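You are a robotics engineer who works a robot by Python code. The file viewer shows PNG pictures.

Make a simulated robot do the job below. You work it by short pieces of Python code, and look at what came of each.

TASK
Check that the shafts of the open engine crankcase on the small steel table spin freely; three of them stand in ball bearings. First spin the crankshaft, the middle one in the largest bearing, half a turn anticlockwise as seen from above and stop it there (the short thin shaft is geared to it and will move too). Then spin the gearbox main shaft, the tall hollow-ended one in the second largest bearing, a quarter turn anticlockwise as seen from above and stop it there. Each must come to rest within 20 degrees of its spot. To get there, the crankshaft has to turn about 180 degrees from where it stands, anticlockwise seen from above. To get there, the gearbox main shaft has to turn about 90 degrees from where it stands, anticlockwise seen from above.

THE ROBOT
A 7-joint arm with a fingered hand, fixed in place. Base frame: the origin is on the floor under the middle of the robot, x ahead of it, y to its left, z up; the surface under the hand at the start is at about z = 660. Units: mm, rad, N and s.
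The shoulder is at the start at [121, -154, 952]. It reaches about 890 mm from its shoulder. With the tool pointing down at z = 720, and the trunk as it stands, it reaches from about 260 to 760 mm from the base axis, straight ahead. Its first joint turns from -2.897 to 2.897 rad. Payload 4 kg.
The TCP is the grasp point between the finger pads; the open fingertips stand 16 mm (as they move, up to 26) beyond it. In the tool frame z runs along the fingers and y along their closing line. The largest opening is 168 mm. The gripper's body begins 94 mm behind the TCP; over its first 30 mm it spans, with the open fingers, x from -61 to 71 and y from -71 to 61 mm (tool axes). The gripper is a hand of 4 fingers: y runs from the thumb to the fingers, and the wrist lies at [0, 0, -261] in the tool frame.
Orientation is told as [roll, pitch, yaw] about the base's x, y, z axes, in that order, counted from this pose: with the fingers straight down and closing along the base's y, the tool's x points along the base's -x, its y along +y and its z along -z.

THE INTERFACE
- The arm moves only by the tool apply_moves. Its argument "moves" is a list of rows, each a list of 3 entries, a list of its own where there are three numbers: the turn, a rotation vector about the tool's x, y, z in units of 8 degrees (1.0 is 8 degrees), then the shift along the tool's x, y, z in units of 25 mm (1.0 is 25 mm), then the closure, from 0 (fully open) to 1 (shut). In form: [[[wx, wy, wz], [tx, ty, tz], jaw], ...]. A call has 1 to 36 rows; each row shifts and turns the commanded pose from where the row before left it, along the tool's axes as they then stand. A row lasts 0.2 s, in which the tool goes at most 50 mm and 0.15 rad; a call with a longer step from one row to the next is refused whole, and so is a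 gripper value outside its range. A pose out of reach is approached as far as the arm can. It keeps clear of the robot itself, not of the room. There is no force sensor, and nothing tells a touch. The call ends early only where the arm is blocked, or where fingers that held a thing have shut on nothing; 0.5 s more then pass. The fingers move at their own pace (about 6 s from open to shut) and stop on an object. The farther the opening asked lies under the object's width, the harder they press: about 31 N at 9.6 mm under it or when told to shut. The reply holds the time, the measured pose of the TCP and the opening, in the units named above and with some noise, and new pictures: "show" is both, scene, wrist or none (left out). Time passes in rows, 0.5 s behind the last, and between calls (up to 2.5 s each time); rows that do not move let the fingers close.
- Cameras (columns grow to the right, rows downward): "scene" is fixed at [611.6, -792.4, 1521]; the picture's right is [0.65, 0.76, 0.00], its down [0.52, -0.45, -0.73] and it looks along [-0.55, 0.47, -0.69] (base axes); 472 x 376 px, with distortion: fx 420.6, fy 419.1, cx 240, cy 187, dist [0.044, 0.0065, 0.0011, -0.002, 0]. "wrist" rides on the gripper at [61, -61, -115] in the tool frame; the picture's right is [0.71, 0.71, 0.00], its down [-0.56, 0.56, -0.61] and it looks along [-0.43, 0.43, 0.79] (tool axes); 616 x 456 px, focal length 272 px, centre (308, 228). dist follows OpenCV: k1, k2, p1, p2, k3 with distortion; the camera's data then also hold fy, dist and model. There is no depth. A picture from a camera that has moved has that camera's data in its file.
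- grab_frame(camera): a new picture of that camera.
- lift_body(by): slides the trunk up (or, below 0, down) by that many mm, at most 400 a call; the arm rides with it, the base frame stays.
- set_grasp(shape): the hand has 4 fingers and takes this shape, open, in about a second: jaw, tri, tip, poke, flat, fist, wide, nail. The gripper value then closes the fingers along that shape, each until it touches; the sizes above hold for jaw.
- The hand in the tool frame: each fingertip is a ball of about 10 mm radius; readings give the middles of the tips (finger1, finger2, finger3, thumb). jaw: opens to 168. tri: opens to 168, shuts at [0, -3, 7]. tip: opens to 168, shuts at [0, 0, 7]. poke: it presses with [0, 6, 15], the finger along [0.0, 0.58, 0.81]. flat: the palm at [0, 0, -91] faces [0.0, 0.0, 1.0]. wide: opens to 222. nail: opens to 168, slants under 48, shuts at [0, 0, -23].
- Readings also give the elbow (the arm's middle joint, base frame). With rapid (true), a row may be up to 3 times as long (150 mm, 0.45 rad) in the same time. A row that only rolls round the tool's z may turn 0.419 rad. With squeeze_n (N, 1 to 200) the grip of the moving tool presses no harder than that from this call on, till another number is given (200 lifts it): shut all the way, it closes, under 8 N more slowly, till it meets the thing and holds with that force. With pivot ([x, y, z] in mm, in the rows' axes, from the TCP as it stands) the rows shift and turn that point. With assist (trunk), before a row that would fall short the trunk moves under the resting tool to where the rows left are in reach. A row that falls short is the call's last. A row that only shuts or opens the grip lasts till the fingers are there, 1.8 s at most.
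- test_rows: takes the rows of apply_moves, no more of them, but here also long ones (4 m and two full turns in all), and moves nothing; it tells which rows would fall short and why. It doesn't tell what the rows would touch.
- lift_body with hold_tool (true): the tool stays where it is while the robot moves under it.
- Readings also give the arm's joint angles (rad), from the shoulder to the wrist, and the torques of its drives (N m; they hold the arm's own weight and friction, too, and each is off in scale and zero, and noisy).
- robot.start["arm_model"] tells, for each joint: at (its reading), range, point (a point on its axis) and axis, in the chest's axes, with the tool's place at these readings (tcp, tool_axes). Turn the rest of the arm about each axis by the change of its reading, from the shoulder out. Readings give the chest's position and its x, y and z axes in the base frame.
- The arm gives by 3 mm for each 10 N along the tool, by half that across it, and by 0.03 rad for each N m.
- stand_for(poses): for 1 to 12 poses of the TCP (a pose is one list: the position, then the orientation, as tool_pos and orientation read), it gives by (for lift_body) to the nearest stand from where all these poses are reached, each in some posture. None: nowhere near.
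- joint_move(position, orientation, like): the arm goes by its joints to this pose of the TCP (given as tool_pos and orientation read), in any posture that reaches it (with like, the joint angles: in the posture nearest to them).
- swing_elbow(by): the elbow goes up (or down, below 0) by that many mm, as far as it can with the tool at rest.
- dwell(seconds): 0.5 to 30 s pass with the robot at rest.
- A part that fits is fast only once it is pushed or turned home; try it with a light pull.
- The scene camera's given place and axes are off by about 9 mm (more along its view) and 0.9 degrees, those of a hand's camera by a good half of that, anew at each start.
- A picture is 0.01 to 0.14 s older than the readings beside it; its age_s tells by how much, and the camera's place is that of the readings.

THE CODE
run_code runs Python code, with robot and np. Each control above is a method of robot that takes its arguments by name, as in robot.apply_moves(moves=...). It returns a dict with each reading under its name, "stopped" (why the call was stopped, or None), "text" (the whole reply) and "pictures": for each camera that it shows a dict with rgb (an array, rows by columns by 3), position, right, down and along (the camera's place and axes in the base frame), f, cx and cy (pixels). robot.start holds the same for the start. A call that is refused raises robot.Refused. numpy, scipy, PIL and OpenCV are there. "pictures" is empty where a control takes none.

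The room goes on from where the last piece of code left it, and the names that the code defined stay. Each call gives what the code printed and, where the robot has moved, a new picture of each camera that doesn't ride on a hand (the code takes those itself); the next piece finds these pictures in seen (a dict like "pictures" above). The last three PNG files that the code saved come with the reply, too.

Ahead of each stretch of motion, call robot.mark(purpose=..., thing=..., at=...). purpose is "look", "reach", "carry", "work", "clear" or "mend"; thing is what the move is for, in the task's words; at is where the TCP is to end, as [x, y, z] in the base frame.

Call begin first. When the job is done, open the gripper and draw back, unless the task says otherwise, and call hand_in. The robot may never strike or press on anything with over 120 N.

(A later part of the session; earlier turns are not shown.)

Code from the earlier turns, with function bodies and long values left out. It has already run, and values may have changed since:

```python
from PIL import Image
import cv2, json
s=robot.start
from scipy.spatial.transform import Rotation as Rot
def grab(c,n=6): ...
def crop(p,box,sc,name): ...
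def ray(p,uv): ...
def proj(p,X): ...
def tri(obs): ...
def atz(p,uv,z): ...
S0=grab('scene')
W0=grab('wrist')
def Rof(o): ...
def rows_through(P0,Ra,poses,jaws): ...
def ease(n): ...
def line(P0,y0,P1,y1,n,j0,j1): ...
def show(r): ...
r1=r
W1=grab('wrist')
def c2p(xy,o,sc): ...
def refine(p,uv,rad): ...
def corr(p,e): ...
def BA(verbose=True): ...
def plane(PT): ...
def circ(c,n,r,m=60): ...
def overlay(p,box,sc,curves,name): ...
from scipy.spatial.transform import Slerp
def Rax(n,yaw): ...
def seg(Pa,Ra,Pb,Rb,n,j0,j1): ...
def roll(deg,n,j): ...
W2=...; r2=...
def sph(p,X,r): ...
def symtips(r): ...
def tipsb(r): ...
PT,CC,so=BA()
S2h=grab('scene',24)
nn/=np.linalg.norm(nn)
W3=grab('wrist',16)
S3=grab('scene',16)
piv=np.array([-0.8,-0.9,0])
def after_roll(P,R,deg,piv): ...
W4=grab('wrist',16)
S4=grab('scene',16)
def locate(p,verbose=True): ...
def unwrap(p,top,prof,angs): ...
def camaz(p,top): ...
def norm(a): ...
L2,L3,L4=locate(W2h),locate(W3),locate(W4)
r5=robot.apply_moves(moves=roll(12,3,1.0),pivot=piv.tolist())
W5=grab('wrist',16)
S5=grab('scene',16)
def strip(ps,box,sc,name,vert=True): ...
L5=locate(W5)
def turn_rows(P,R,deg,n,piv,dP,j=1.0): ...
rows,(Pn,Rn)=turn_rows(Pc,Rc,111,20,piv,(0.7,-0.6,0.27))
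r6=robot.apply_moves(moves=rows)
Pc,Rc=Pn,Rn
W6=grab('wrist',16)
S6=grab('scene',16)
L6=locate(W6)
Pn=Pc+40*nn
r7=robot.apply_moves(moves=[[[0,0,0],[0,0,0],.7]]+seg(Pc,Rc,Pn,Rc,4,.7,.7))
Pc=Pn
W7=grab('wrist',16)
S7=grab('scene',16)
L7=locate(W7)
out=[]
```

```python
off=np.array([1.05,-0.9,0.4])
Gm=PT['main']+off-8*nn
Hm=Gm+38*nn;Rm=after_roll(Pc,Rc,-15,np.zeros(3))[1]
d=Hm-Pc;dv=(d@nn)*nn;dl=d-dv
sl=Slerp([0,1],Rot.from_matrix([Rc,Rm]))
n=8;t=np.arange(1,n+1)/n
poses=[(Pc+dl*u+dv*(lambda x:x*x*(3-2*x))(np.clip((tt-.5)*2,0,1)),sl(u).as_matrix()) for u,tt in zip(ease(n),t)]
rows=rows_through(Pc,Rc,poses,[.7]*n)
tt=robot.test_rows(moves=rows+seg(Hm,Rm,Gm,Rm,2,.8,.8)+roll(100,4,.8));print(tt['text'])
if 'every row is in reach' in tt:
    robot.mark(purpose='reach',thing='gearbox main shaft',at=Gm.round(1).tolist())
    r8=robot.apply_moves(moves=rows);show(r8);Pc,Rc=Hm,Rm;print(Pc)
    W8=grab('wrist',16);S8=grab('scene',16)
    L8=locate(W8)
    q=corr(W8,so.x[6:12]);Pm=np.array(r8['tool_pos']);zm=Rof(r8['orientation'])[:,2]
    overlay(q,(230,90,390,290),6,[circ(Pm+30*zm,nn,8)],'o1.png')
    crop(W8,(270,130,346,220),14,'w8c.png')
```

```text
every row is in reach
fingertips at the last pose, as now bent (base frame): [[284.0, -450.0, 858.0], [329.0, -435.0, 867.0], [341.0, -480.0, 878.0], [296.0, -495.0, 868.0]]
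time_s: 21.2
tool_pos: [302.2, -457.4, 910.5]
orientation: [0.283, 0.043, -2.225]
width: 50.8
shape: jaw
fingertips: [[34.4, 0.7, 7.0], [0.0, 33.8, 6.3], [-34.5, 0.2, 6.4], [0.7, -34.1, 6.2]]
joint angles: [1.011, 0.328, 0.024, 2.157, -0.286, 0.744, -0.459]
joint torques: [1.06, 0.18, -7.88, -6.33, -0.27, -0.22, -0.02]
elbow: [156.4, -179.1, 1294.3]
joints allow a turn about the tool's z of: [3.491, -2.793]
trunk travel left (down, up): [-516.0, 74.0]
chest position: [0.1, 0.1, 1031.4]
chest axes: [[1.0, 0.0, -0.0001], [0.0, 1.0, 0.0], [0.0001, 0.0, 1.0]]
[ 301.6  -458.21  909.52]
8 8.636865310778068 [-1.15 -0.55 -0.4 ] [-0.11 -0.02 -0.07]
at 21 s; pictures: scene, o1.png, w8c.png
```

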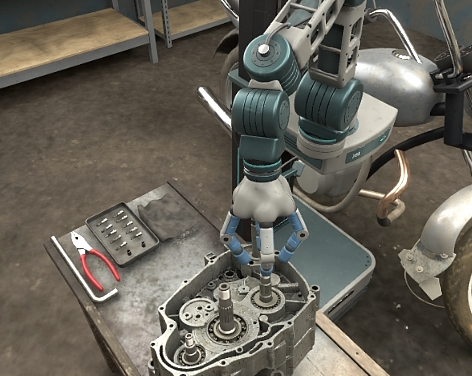

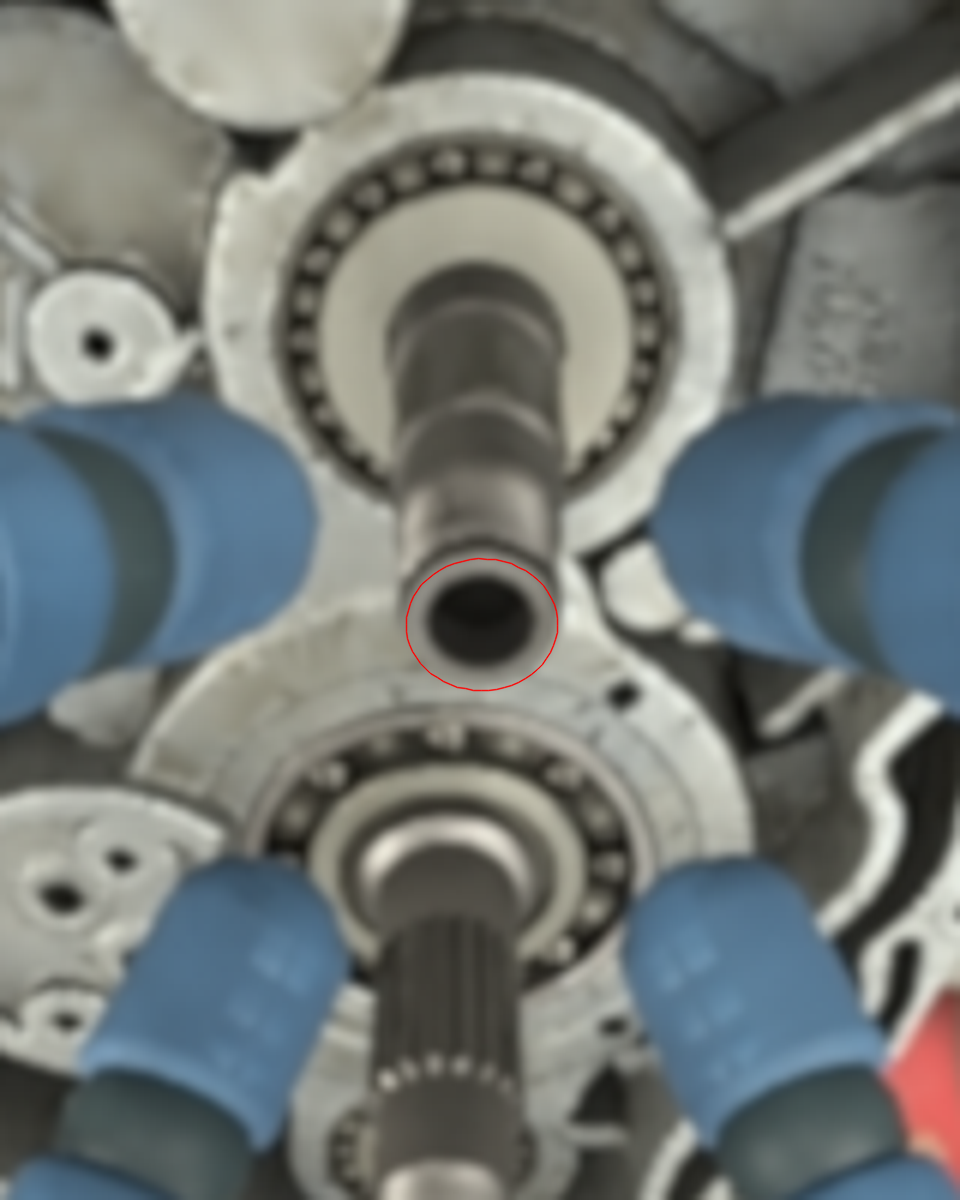

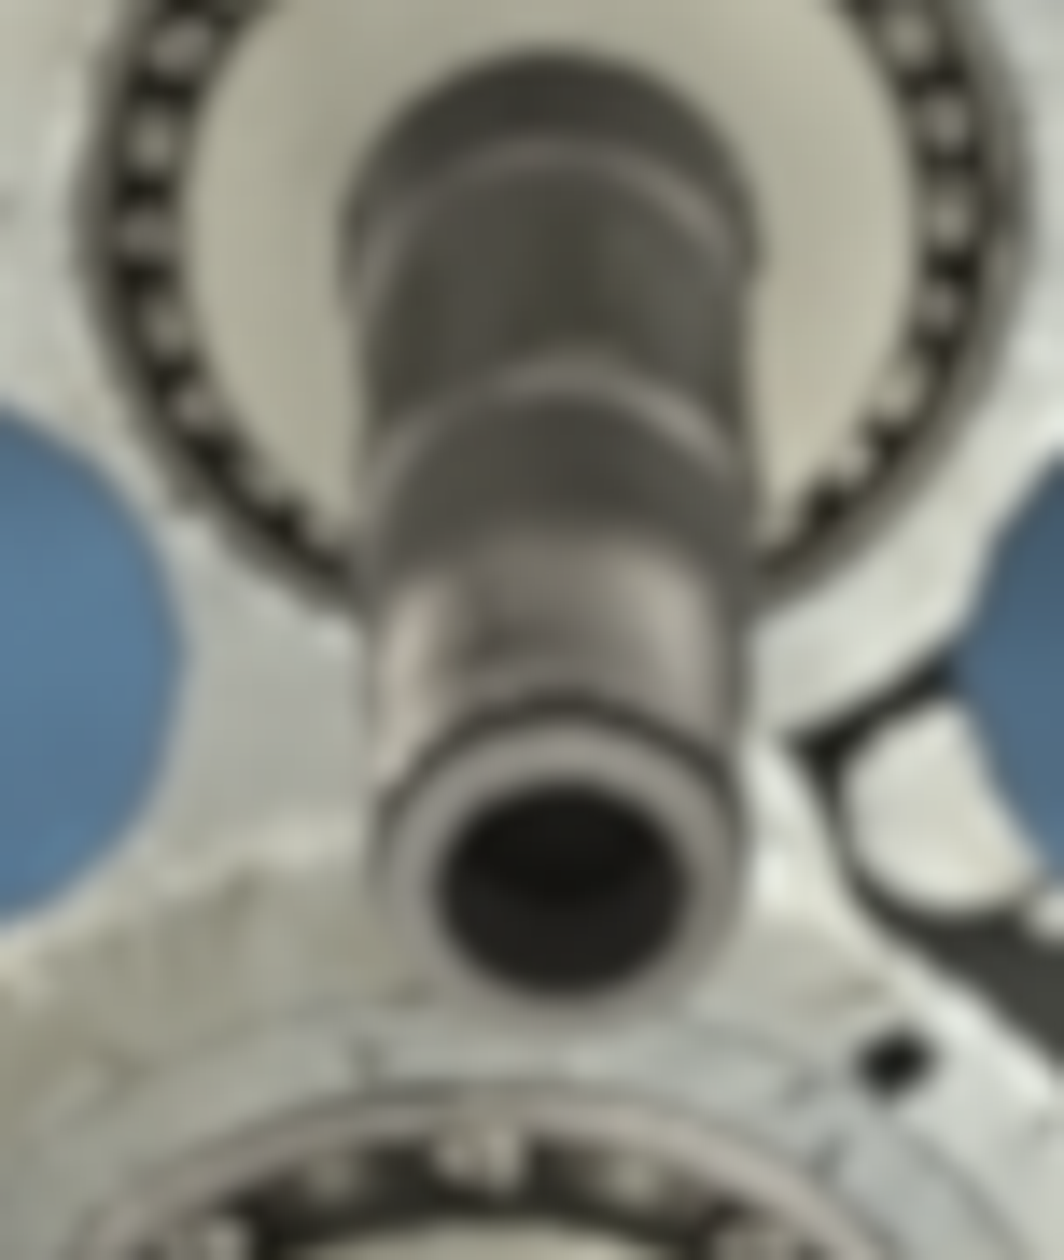

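```python
Gm2=Gm+np.array([0.3,0.4,0])+0.5*nn
r9=robot.apply_moves(moves=seg(Pc,Rc,Gm2,Rc,5,.7,.8)+[[[0,0,0],[0,0,0],1.0]],squeeze_n=18);show(r9);Pc=Gm2;print(Pc)
W9=grab('wrist',24);S9=grab('scene',16)
L9=locate(W9)
crop(W9,(230,90,390,290),6,'w9.png');crop(S9,(200,200,320,330),8,'s9c.png')
out=[]
for L in(L8,L9):
    az=camaz(L,PT['main']);print('az',az)
    out.append(norm(unwrap(L,PT['main'],[(h,10) for h in np.arange(28,82,.15)],az+np.arange(-70,70,.125))))
Image.fromarray(np.vstack(out)).save('u1.png')
```

```text
time_s: 23.7
tool_pos: [311.8, -465.0, 875.1]
orientation: [0.283, 0.043, -2.224]
width: 31.1
shape: jaw
fingertips: [[16.7, 0.5, 3.2], [0.0, 14.0, 2.1], [-15.7, -0.4, 2.4], [0.4, -19.3, 3.0]]
joint angles: [0.993, 0.318, 0.127, 2.175, -0.253, 0.621, -0.48]
joint torques: [1.94, 0.9, -9.49, -5.87, 0.09, -0.2, 0.02]
elbow: [170.4, -204.1, 1286.6]
joints allow a turn about the tool's z of: [3.491, -2.793]
trunk travel left (down, up): [-516.0, 74.0]
chest position: [0.2, -0.1, 1031.4]
chest axes: [[1.0, 0.0002, -0.0002], [-0.0002, 1.0, 0.0002], [0.0002, -0.0002, 1.0]]
[ 311.15 -462.97  873.55]
Traceback (most recent call last):
  File "code18", line 5, in <module>
    L9=locate(W9)
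  File "code13", line 14, in locate
    s_=least_squares(f,np.zeros(6),loss='soft_l1',x_scale=[1,1,1,.003,.003,.003])
  File "code13", line 13, in <lambda>
    f=lambda e:np.r_[((proj(corr(q,e),np.array(Xs))-us)/.3).ravel(),e[:3]/.7,e[3:]/.002]
                       ~~~~^^^^^^^^^^^^^^^^^^^^^^^^
  File "code2", line 17, in proj
    X=np.atleast_2d(X)-p['position']
      ~~~~~~~~~~~~~~~~^~~~~~~~~~~~~~
ValueError: operands could not be broadcast together with shapes (1,0) (3,)
at 24 s; pictures: scene
```

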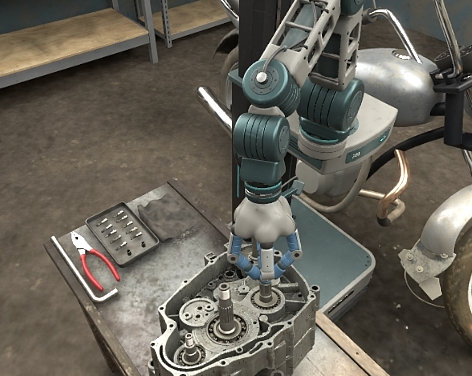

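```python
L9=corr(W9,so.x[6:12])
overlay(L9,(130,0,490,330),4,[circ(PT[k],nn,3) for k in PT if k not in('kick',)],'w9.png');crop(S9,(200,200,320,330),8,'s9c.png')
def shift(a,b,box):
    f=lambda p:p['rgb'][box[1]:box[3],box[0]:box[2]].astype(np.float32).mean(2)
    M=np.eye(2,3,dtype=np.float32);cv2.findTransformECC(f(a),f(b),M,cv2.MOTION_TRANSLATION);return M[:,2]
for S in(S3,S4,S5,S6,S7,S8,S9):print(shift(S0,S,(150,335,280,375)),shift(S0,S,(285,305,325,360)))
def tcp_of(p):
    M=np.stack([p['right'],p['down'],p['along']],1);return p['position']+M@camtcp
camtcp=np.mean([np.stack([p['right'],p['down'],p['along']],1).T@(np.array(r['tool_pos'])-p['position']) for p,r in((W0,s),(W1,r1),(W2,r2),(W7,r7),(W8,r8))],0)
print(camtcp)
for p in(W2,W3,W4,W5,W6,W7,W8,W9):print(tcp_of(p))
print(Rc.T@(tcp_of(W9)-Pc))
```

```text
[-0.06 -0.  ] [-0.02  0.03]
[-0.14  0.01] [-0.06  0.01]
[-0.18  0.02] [-0.07  0.01]
[-0.32  0.05] [-0.13  0.04]
[-0.32  0.05] [-0.12  0.03]
[-0.29  0.07] [-0.15  0.08]
[-0.38  0.06] [-0.17  0.08]
[  0.93  -3.44 143.96]
[ 296.35 -549.07  958.44]
[ 309.86 -557.23  907.51]
[ 311.59 -558.35  907.01]
[ 310.74 -559.36  907.09]
[ 313.52 -556.17  907.75]
[ 304.63 -550.12  947.9 ]
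[ 302.3  -458.76  910.27]
[ 313.69 -464.12  873.59]
[0.64 2.61 0.75]
at 24 s; pictures: w9.png, s9c.png
```

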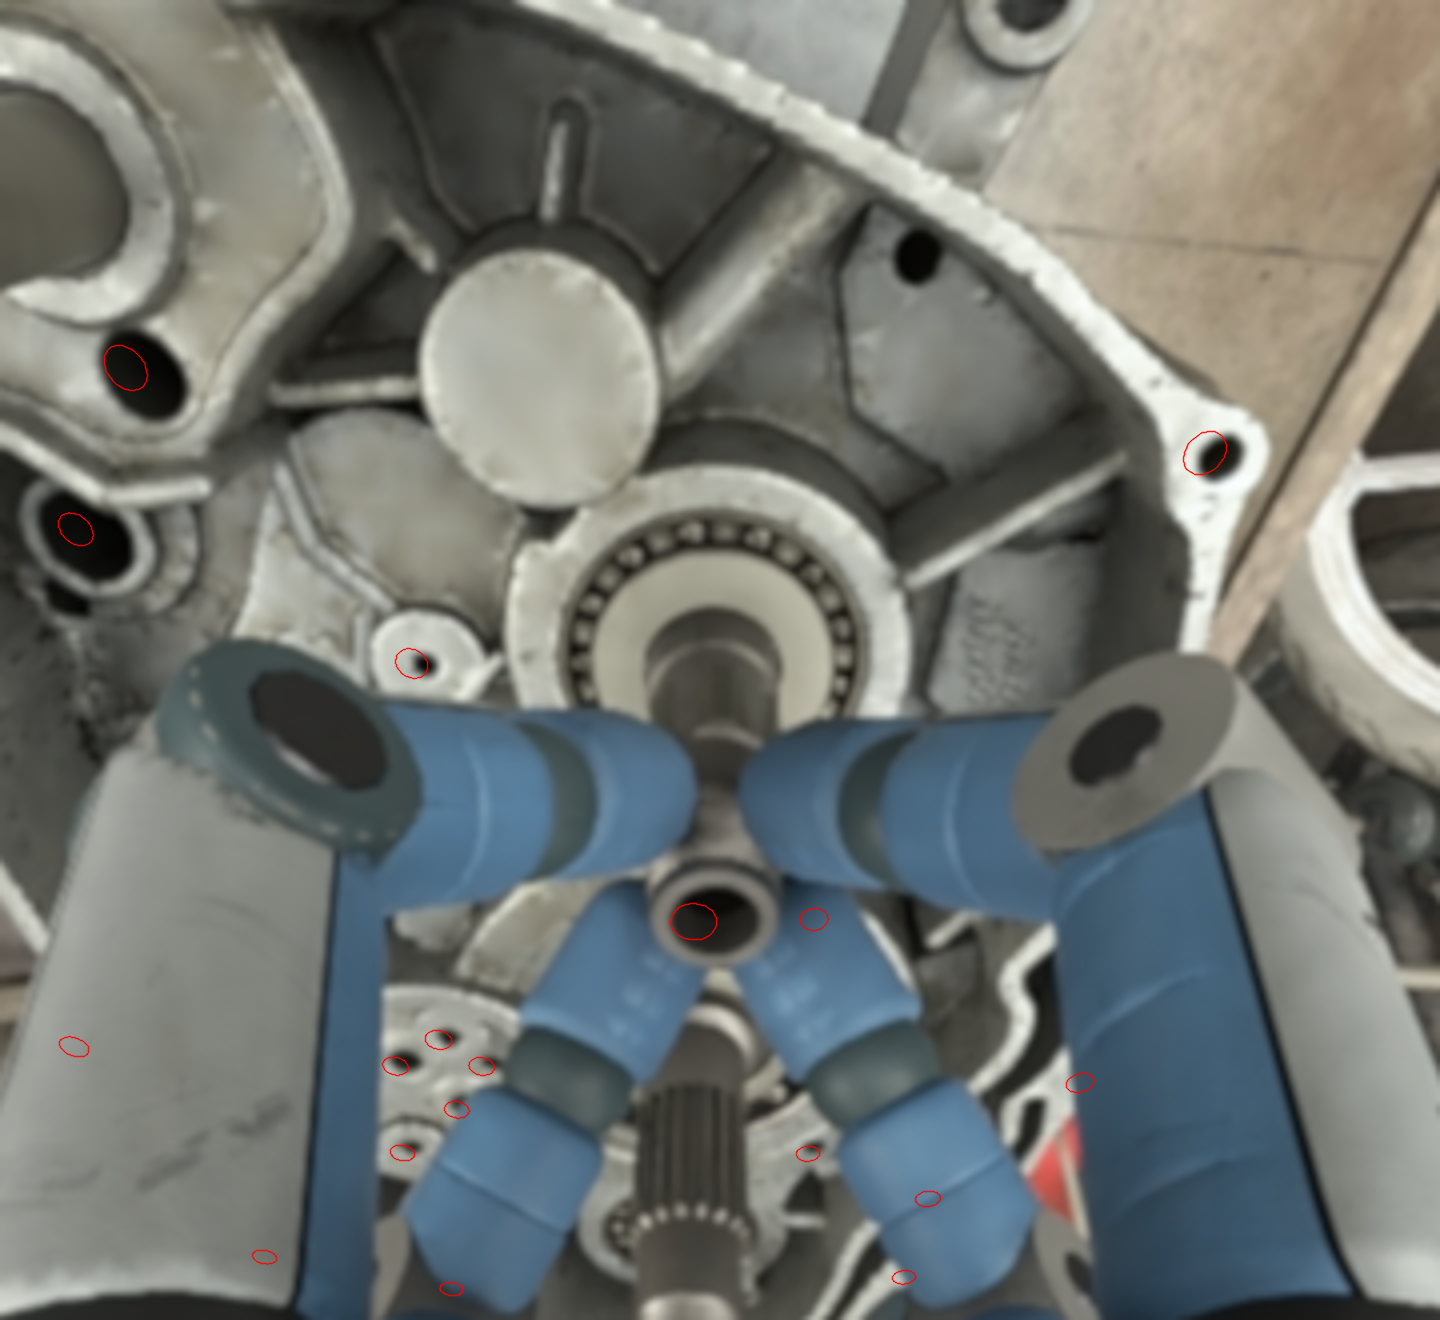

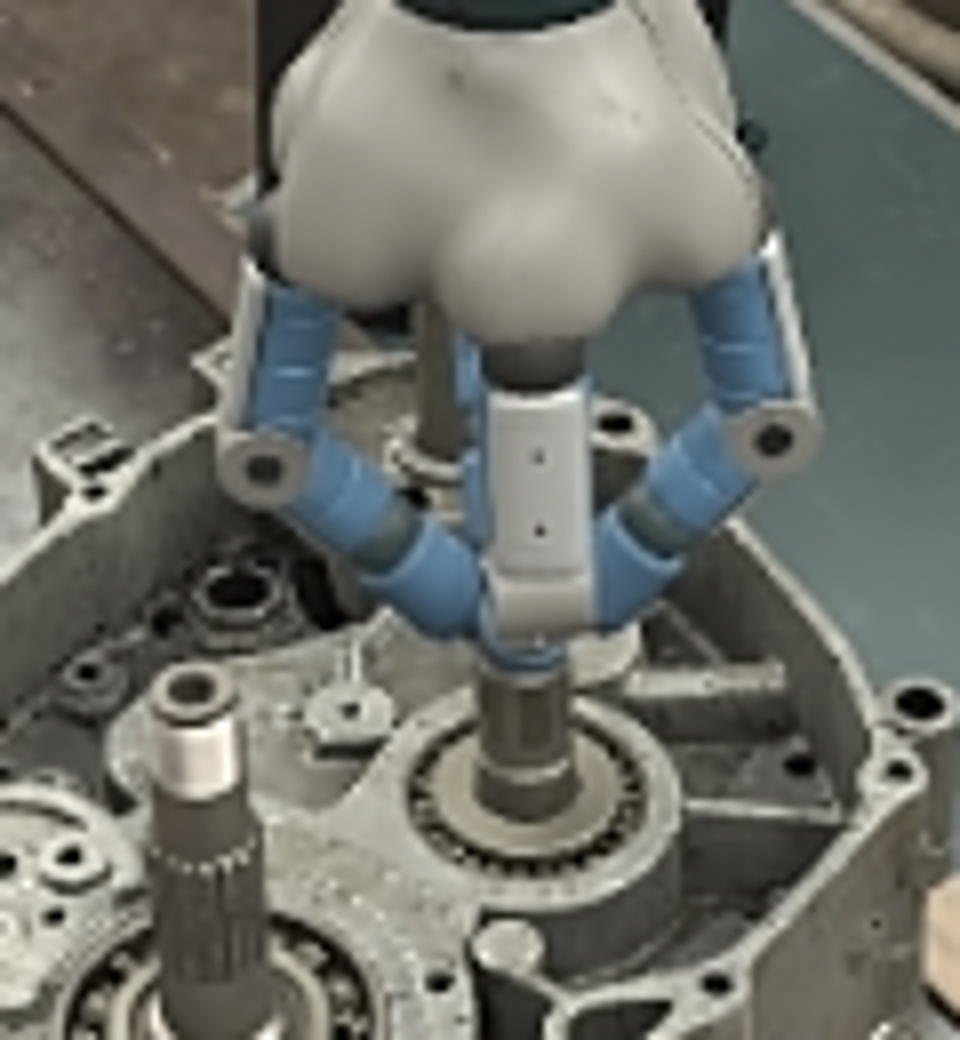

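```python
def locate2(p,keys,top=None):
    q=corr(p,so.x[6:12])
    if top is not None:   # first shift so that the held shaft's end lies where it is seen
        u=refine(p,proj(q,top)[0],15);uv=proj(q,top)[0];dep=(top-q['position'])@q['along']
        q=corr(q,np.r_[-(u-uv)*dep/q['f'],0,0,0,0])
    return q
L9=locate2(W9,None,PT['main'])
def enh(a,s):
    g=a.mean(2);g=g-cv2.GaussianBlur(g,(0,0),sigmaX=s,sigmaY=.1);return np.clip(128+g*14,0,255).astype(np.uint8)
def mainview(Ls,name):
    out=[]
    for L in Ls:
        az=camaz(L,PT['main']);print('az',az)
        u=unwrap(L,PT['main'],[(h,10) for h in np.arange(28,82,.2)],az+np.arange(-70,70,.125))
        m=np.median(u[80:170,300:800]);out.append(np.clip((u/m-.6)*255/1.0,0,255).astype(np.uint8))
    Image.fromarray(np.vstack(out)).save(name)
mainview([L2,L8,L9,corr(S2h,so.x[:6]),corr(S9,so.x[:6])],'u1.png')
def gain(p,k=2.5,o=30): return {'rgb':np.clip((p['rgb'].astype(float)-o)*k,0,255).astype(np.uint8)}
strip([gain(S0),gain(S8),gain(S9)],(253,272,279,308),16,'st2.png',False)
strip([gain(W8),gain(W9)],(275,128,345,196),9,'st.png',False)
```

```text
az -78.58955695376699
az 98.22282606573059
az 98.1997825810108
az -41.344097722181836
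az -41.34409772218182
at 24 s; pictures: u1.png, st2.png, st.png
```

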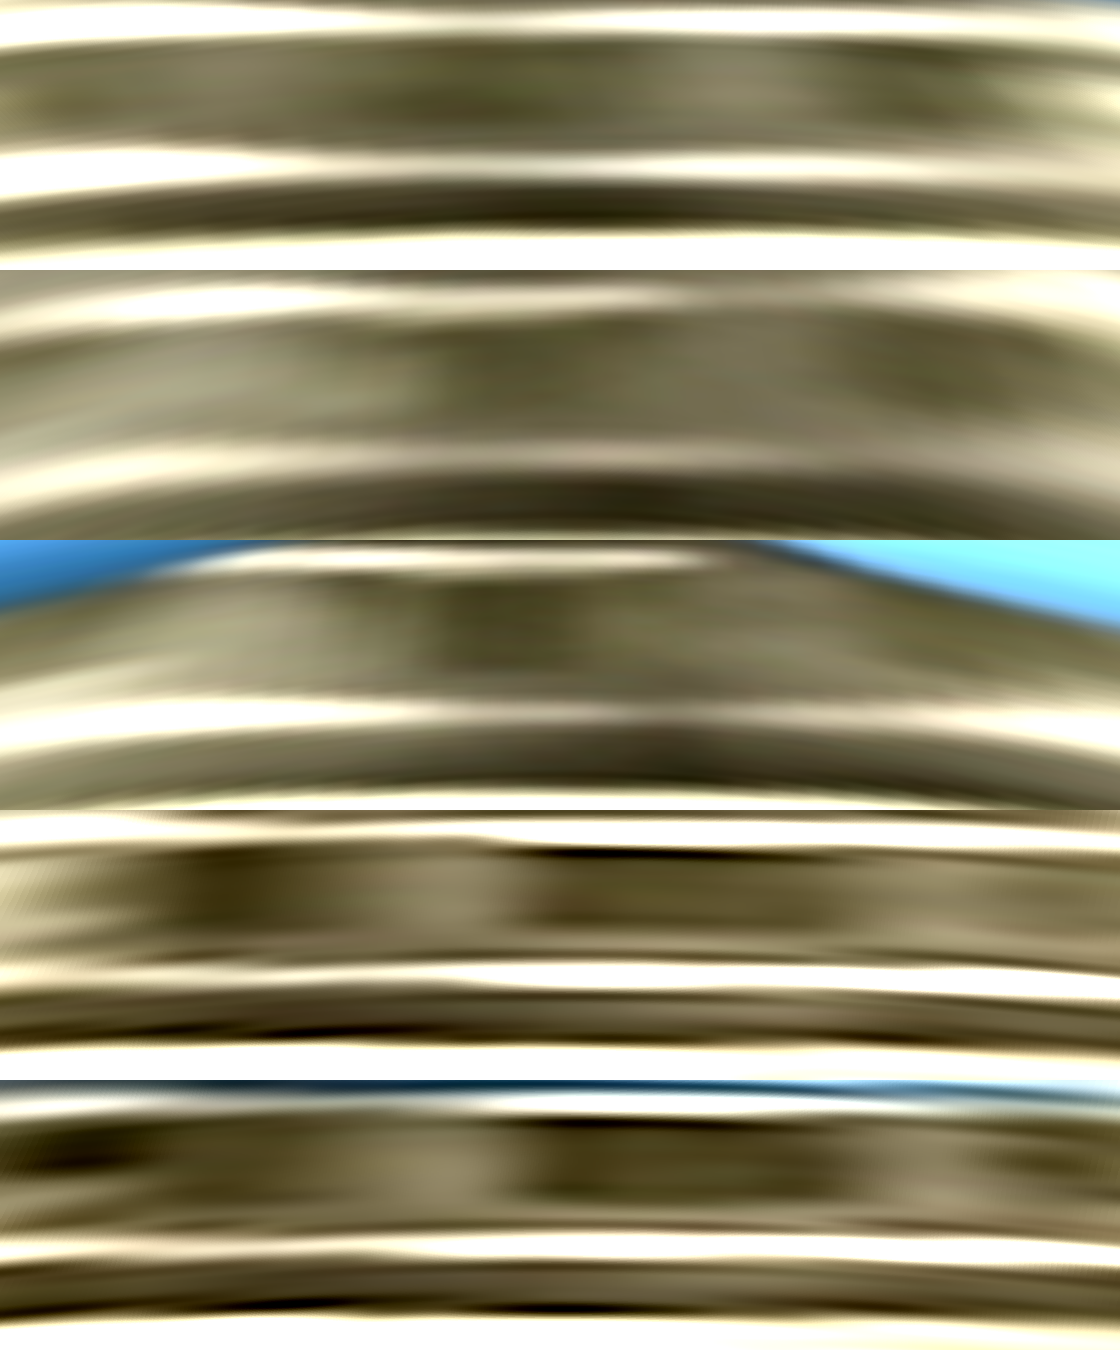

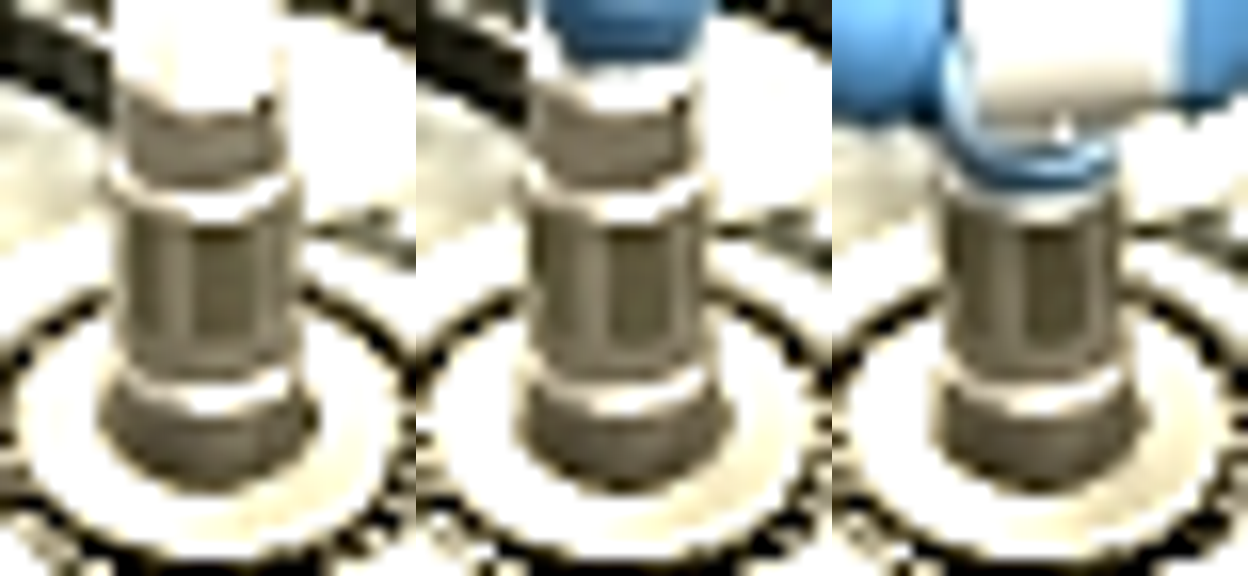

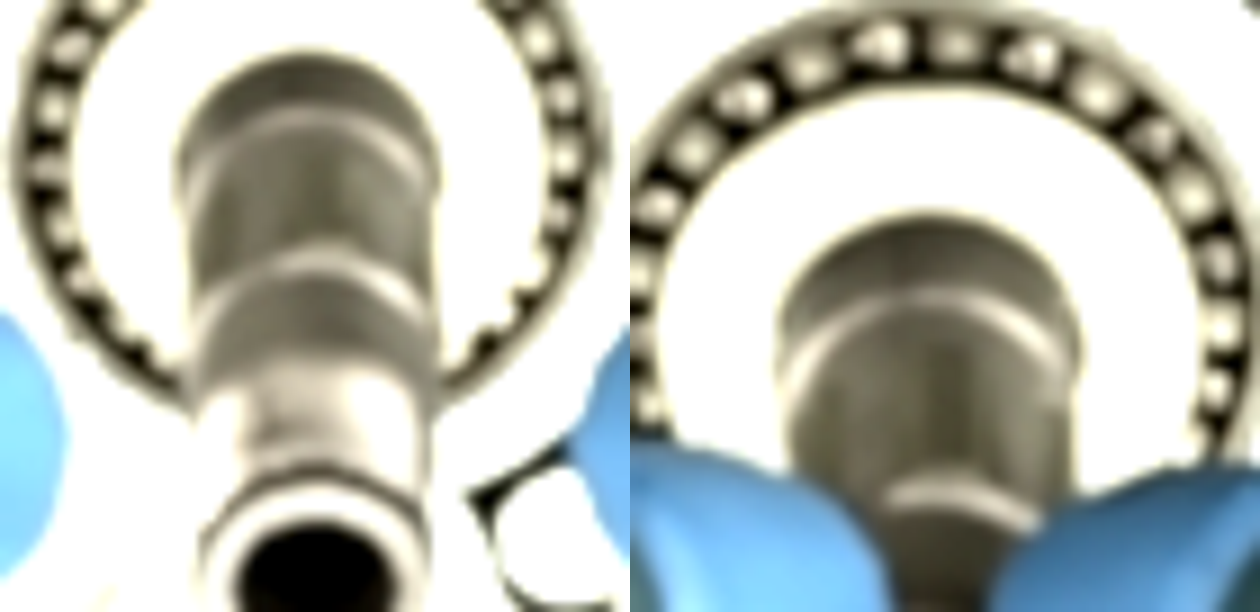

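```python
robot.mark(purpose='work',thing='gearbox main shaft',at=Pc.round(1).tolist())
rows,(Pn,Rn)=turn_rows(Pc,Rc,92,17,np.zeros(3),(0,0,0))
r10=robot.apply_moves(moves=rows);show(r10);Pc,Rc=Pn,Rn
print(np.degrees(Rot.from_matrix(Rof(r9['orientation']).T@Rof(r10['orientation'])).as_rotvec()))
W10=grab('wrist',24);S10=grab('scene',24)
L10=locate2(W10,None,PT['main'])
mainview([L9,L10,corr(S9,so.x[:6]),corr(S10,so.x[:6])],'u1.png')
strip([gain(S8),gain(S9),gain(S10)],(253,272,279,308),16,'st2.png',False)
strip([gain(W9),gain(W10)],(275,128,345,196),9,'st.png',False)
def groove(L):
    az=camaz(L,PT['main']);a=az+np.arange(-60,60,.5)
    u=unwrap(L,PT['main'],[(h,10) for h in np.arange(41,52,.5)],a).mean(0)
    g=1-u[:,2]/u[:,:2].mean(1)
    A=np.c_[np.cos(np.radians(6*a)),np.sin(np.radians(6*a)),np.ones_like(a),a-az]
    w=np.hanning(len(a))**.5
    c=np.linalg.lstsq(A*w[:,None],g*w,rcond=None)[0];return round(np.degrees(np.arctan2(c[1],c[0]))/6%60,1),round(np.hypot(*c[:2]),3)
for nme,L in [('L2',L2),('L8',L8),('L9',L9),('L10',L10)]+[(k,corr(globals()[k],so.x[:6])) for k in('S0','S2h','S8','S9','S10')]: print(nme,groove(L))
```

```text
time_s: 27.7
tool_pos: [311.6, -460.6, 872.9]
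orientation: [0.038, -0.278, -0.633]
width: 29.6
shape: jaw
fingertips: [[16.7, 0.5, 3.2], [0.5, 13.5, 2.6], [-15.1, -0.3, 3.0], [0.4, -19.3, 3.0]]
joint angles: [1.18, 0.017, 0.113, 2.192, -0.22, 0.609, -1.993]
joint torques: [3.18, 1.97, -9.81, -7.54, 1.23, -1.3, -0.02]
elbow: [148.7, -216.0, 1288.6]
joints allow a turn about the tool's z of: [5.236, -1.047]
trunk travel left (down, up): [-516.0, 74.0]
chest position: [0.2, 0.4, 1031.4]
chest axes: [[1.0, 0.0, -0.0003], [0.0, 1.0, -0.0003], [0.0003, 0.0003, 1.0]]
[  0.17   0.38 -91.79]
az 98.1997825810108
az -169.2783012577017
az -41.34409772218182
az -41.344097722181836
L2 (np.float64(31.0), np.float64(0.017))
L8 (np.float64(30.7), np.float64(0.016))
L9 (np.float64(33.6), np.float64(0.019))
L10 (np.float64(59.0), np.float64(0.015))
S0 (np.float64(33.7), np.float64(0.022))
S2h (np.float64(32.9), np.float64(0.025))
S8 (np.float64(32.6), np.float64(0.025))
S9 (np.float64(31.7), np.float64(0.027))
S10 (np.float64(2.5), np.float64(0.024))
at 28 s; pictures: scene, u1.png, st2.png, st.png
```

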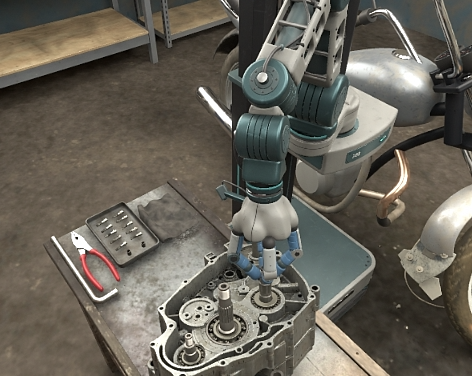

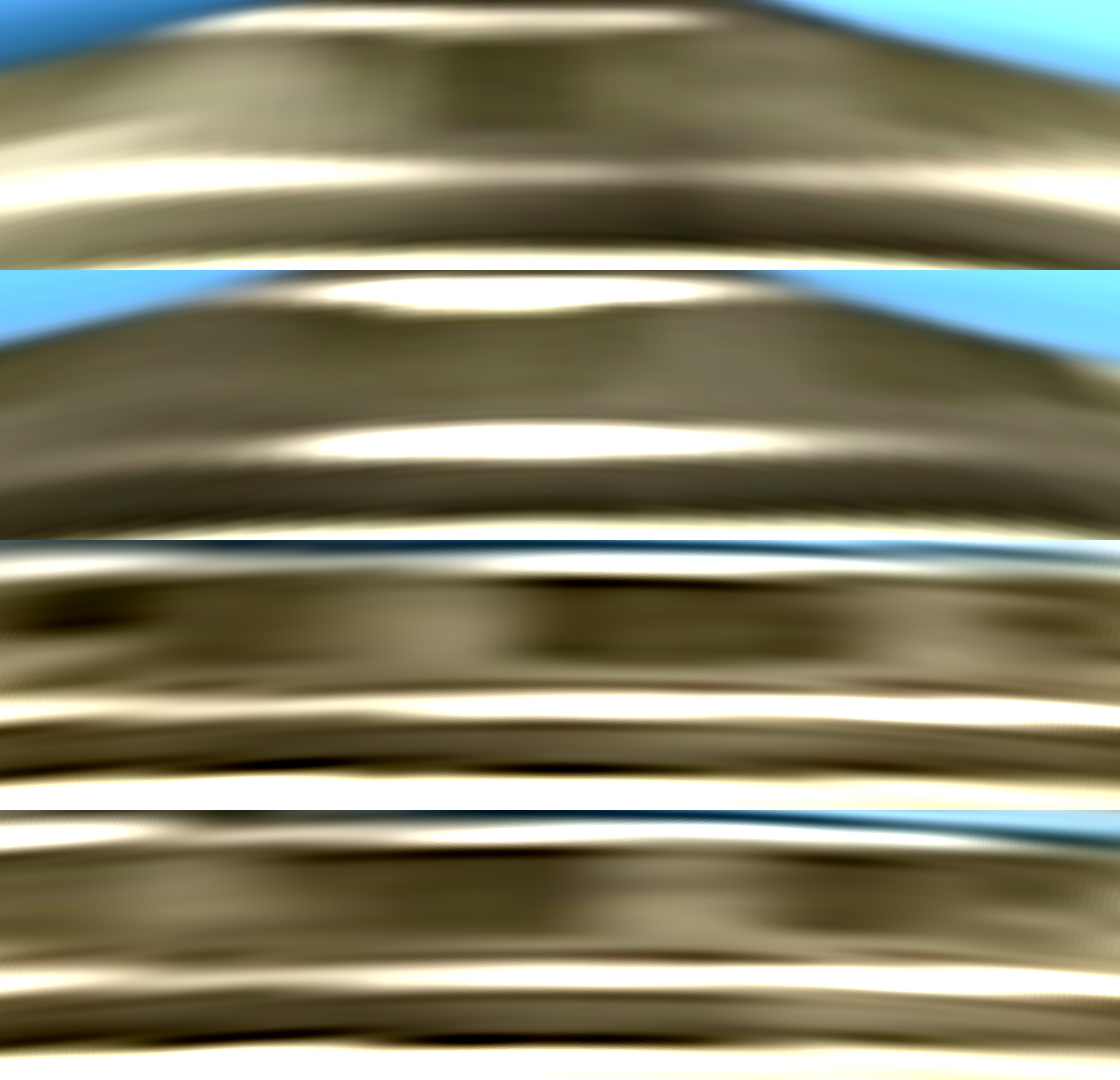

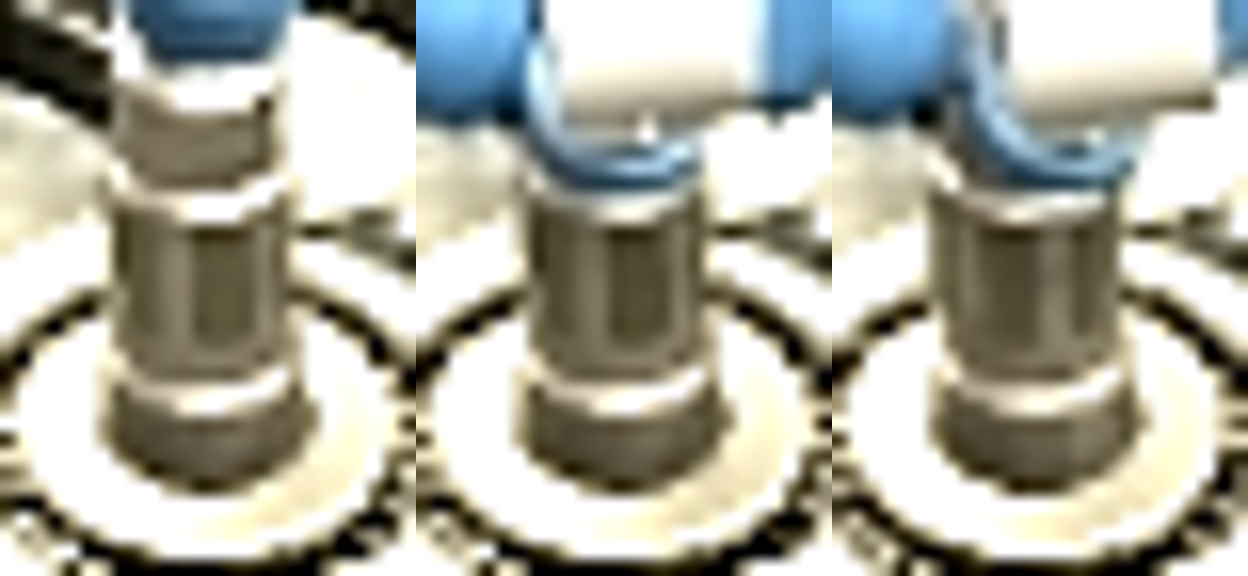

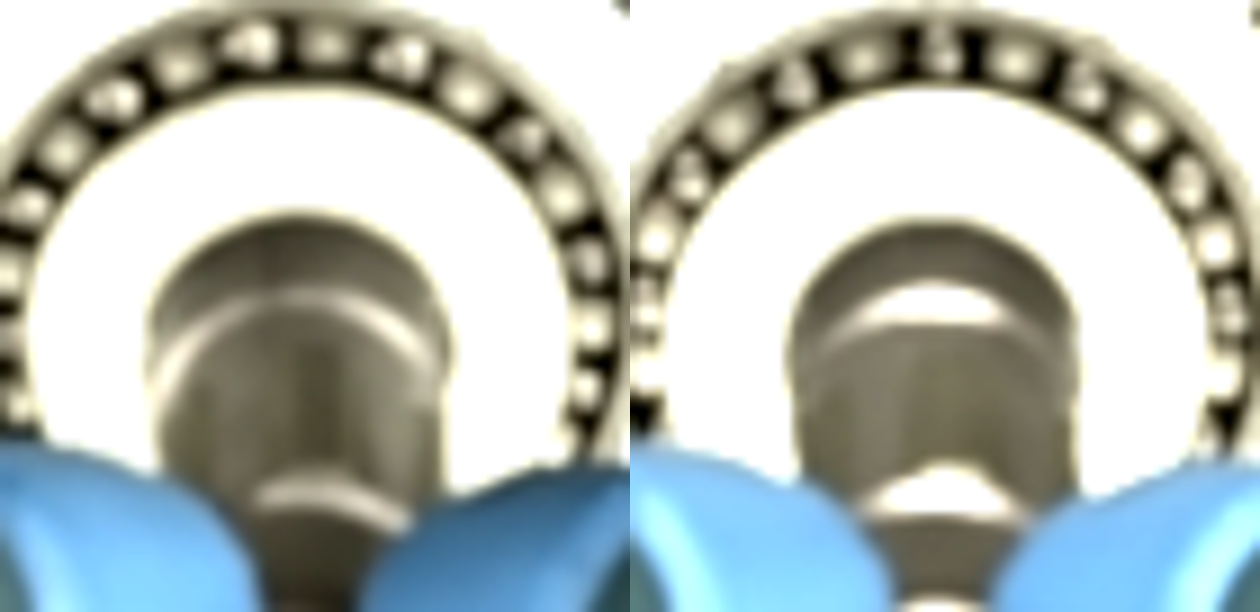

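```python
Pn=Pc+140*nn
rows=[[[0,0,0],[0,0,0],.7]]+seg(Pc,Rc,Pn,Rc,10,.7,.7)
for row,u in zip(rows[1:],ease(10)):
    if u*140>60: row[2]=0.0
tt=robot.test_rows(moves=rows);print(tt['text'])
if 'every row is in reach' in tt:
    robot.mark(purpose='clear',thing='gearbox main shaft',at=Pn.round(1).tolist())
    r11=robot.apply_moves(moves=rows);show(r11);Pc=Pn
    W11=grab('wrist',16);S11=grab('scene',24)
    print('main',groove(corr(S0,so.x[:6])),groove(corr(S10,so.x[:6])),groove(corr(S11,so.x[:6])))
    print('case shift px',shift(S0,S11,(150,335,280,375)),shift(S0,S11,(285,305,325,360)),'tools',shift(S0,S11,(50,200,165,305)))
    strip([S6,S7,S11],(210,295,245,340),12,'st2.png',False)
    strip([gain(S0),gain(S10),gain(S11)],(253,272,279,308),16,'st.png',False)
    crop(W11,(0,0,616,456),2,'w11.png')
```

```text
every row is in reach
fingertips at the last pose, as now bent (base frame): [[264.0, -435.0, 1000.0], [285.0, -433.0, 1006.0], [289.0, -453.0, 1010.0], [266.0, -460.0, 1005.0]]
time_s: 31.0
tool_pos: [275.8, -444.0, 1008.0]
orientation: [0.034, -0.281, -0.637]
width: 166.9
shape: jaw
fingertips: [[94.3, 0.1, 7.0], [-0.7, 92.7, 7.5], [-93.2, 0.2, 7.2], [-0.3, -92.5, 6.1]]
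joint angles: [1.25, 0.051, -0.178, 2.011, -0.422, 1.068, -1.845]
joint torques: [1.2, 0.22, -6.06, -7.06, -0.28, -0.29, 0.04]
elbow: [108.3, -146.9, 1297.0]
joints allow a turn about the tool's z of: [4.887, -1.222]
trunk travel left (down, up): [-516.0, 74.0]
chest position: [-0.0, -0.1, 1031.4]
chest axes: [[1.0, 0.0, 0.0], [0.0, 1.0, 0.0002], [0.0, -0.0002, 1.0]]
main (np.float64(33.7), np.float64(0.022)) (np.float64(2.5), np.float64(0.024)) (np.float64(3.5), np.float64(0.022))
case shift px [-0.62  0.08] [-0.28  0.01] tools [-0.01 -0.02]
at 31 s; pictures: scene, st2.png, st.png, w11.png
```

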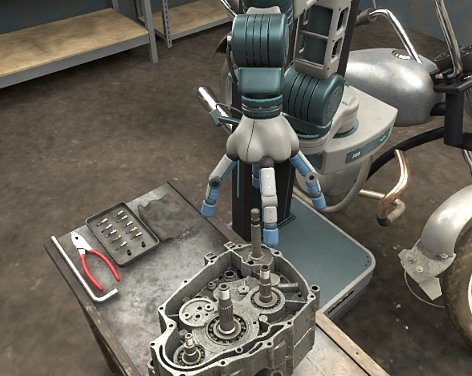

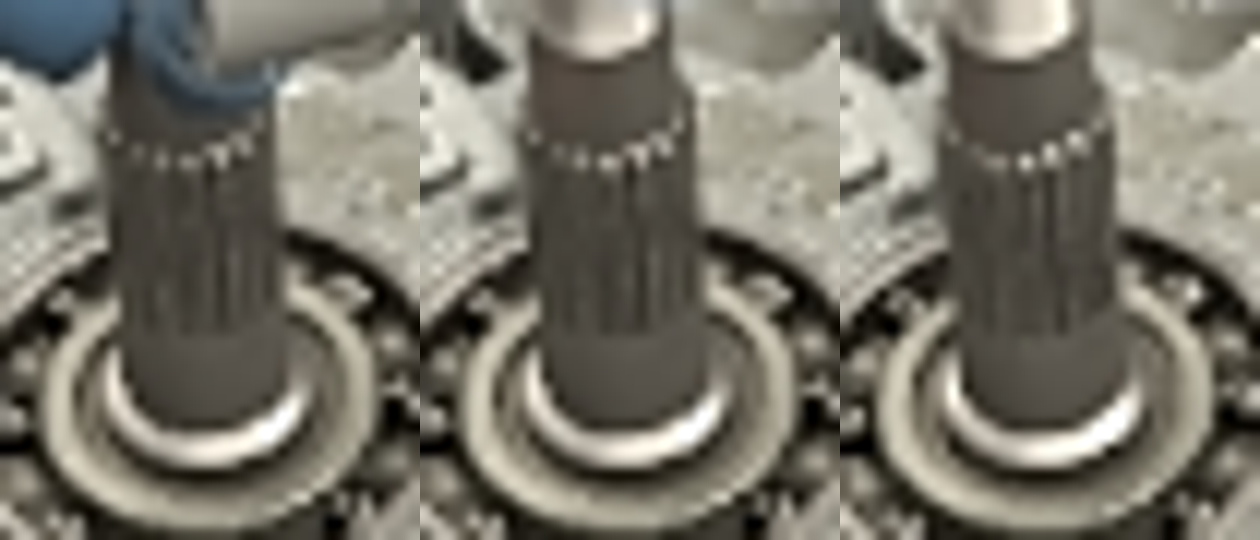

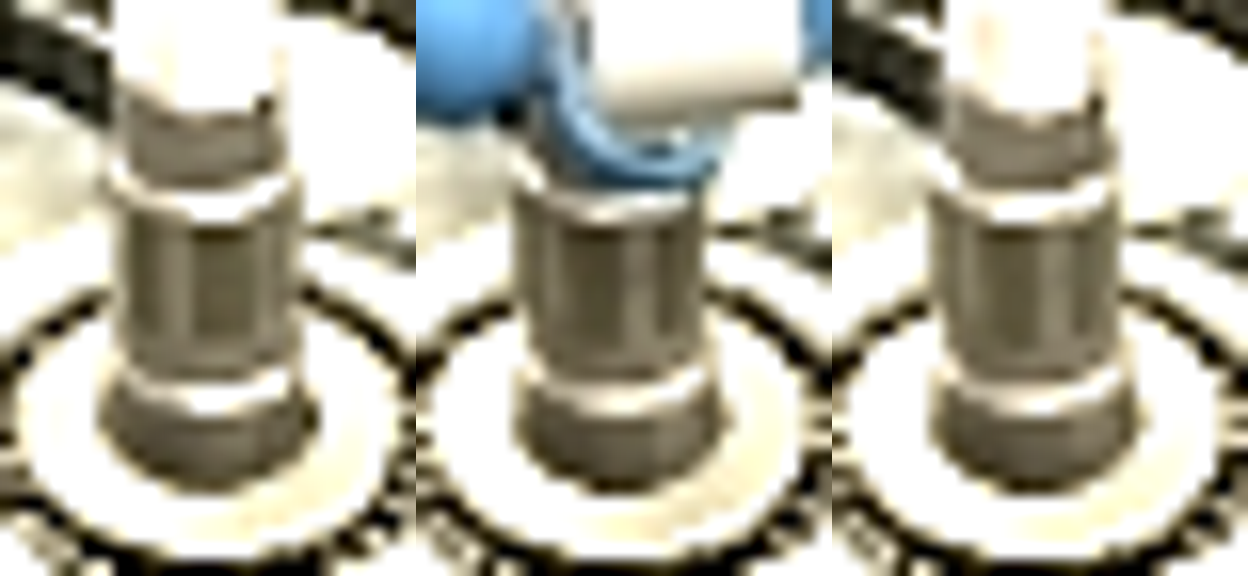

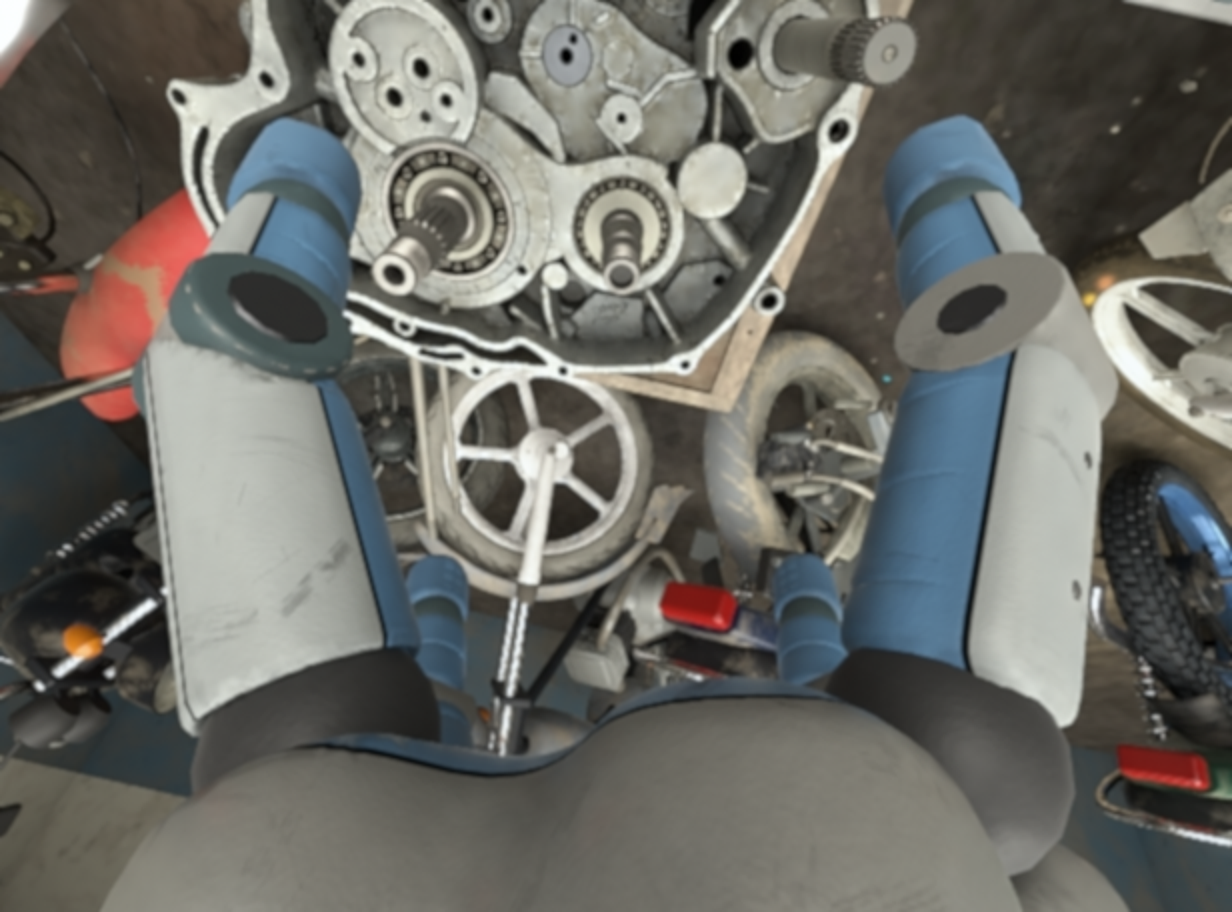

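Request:
hand_in()

```text
Handed in.
```

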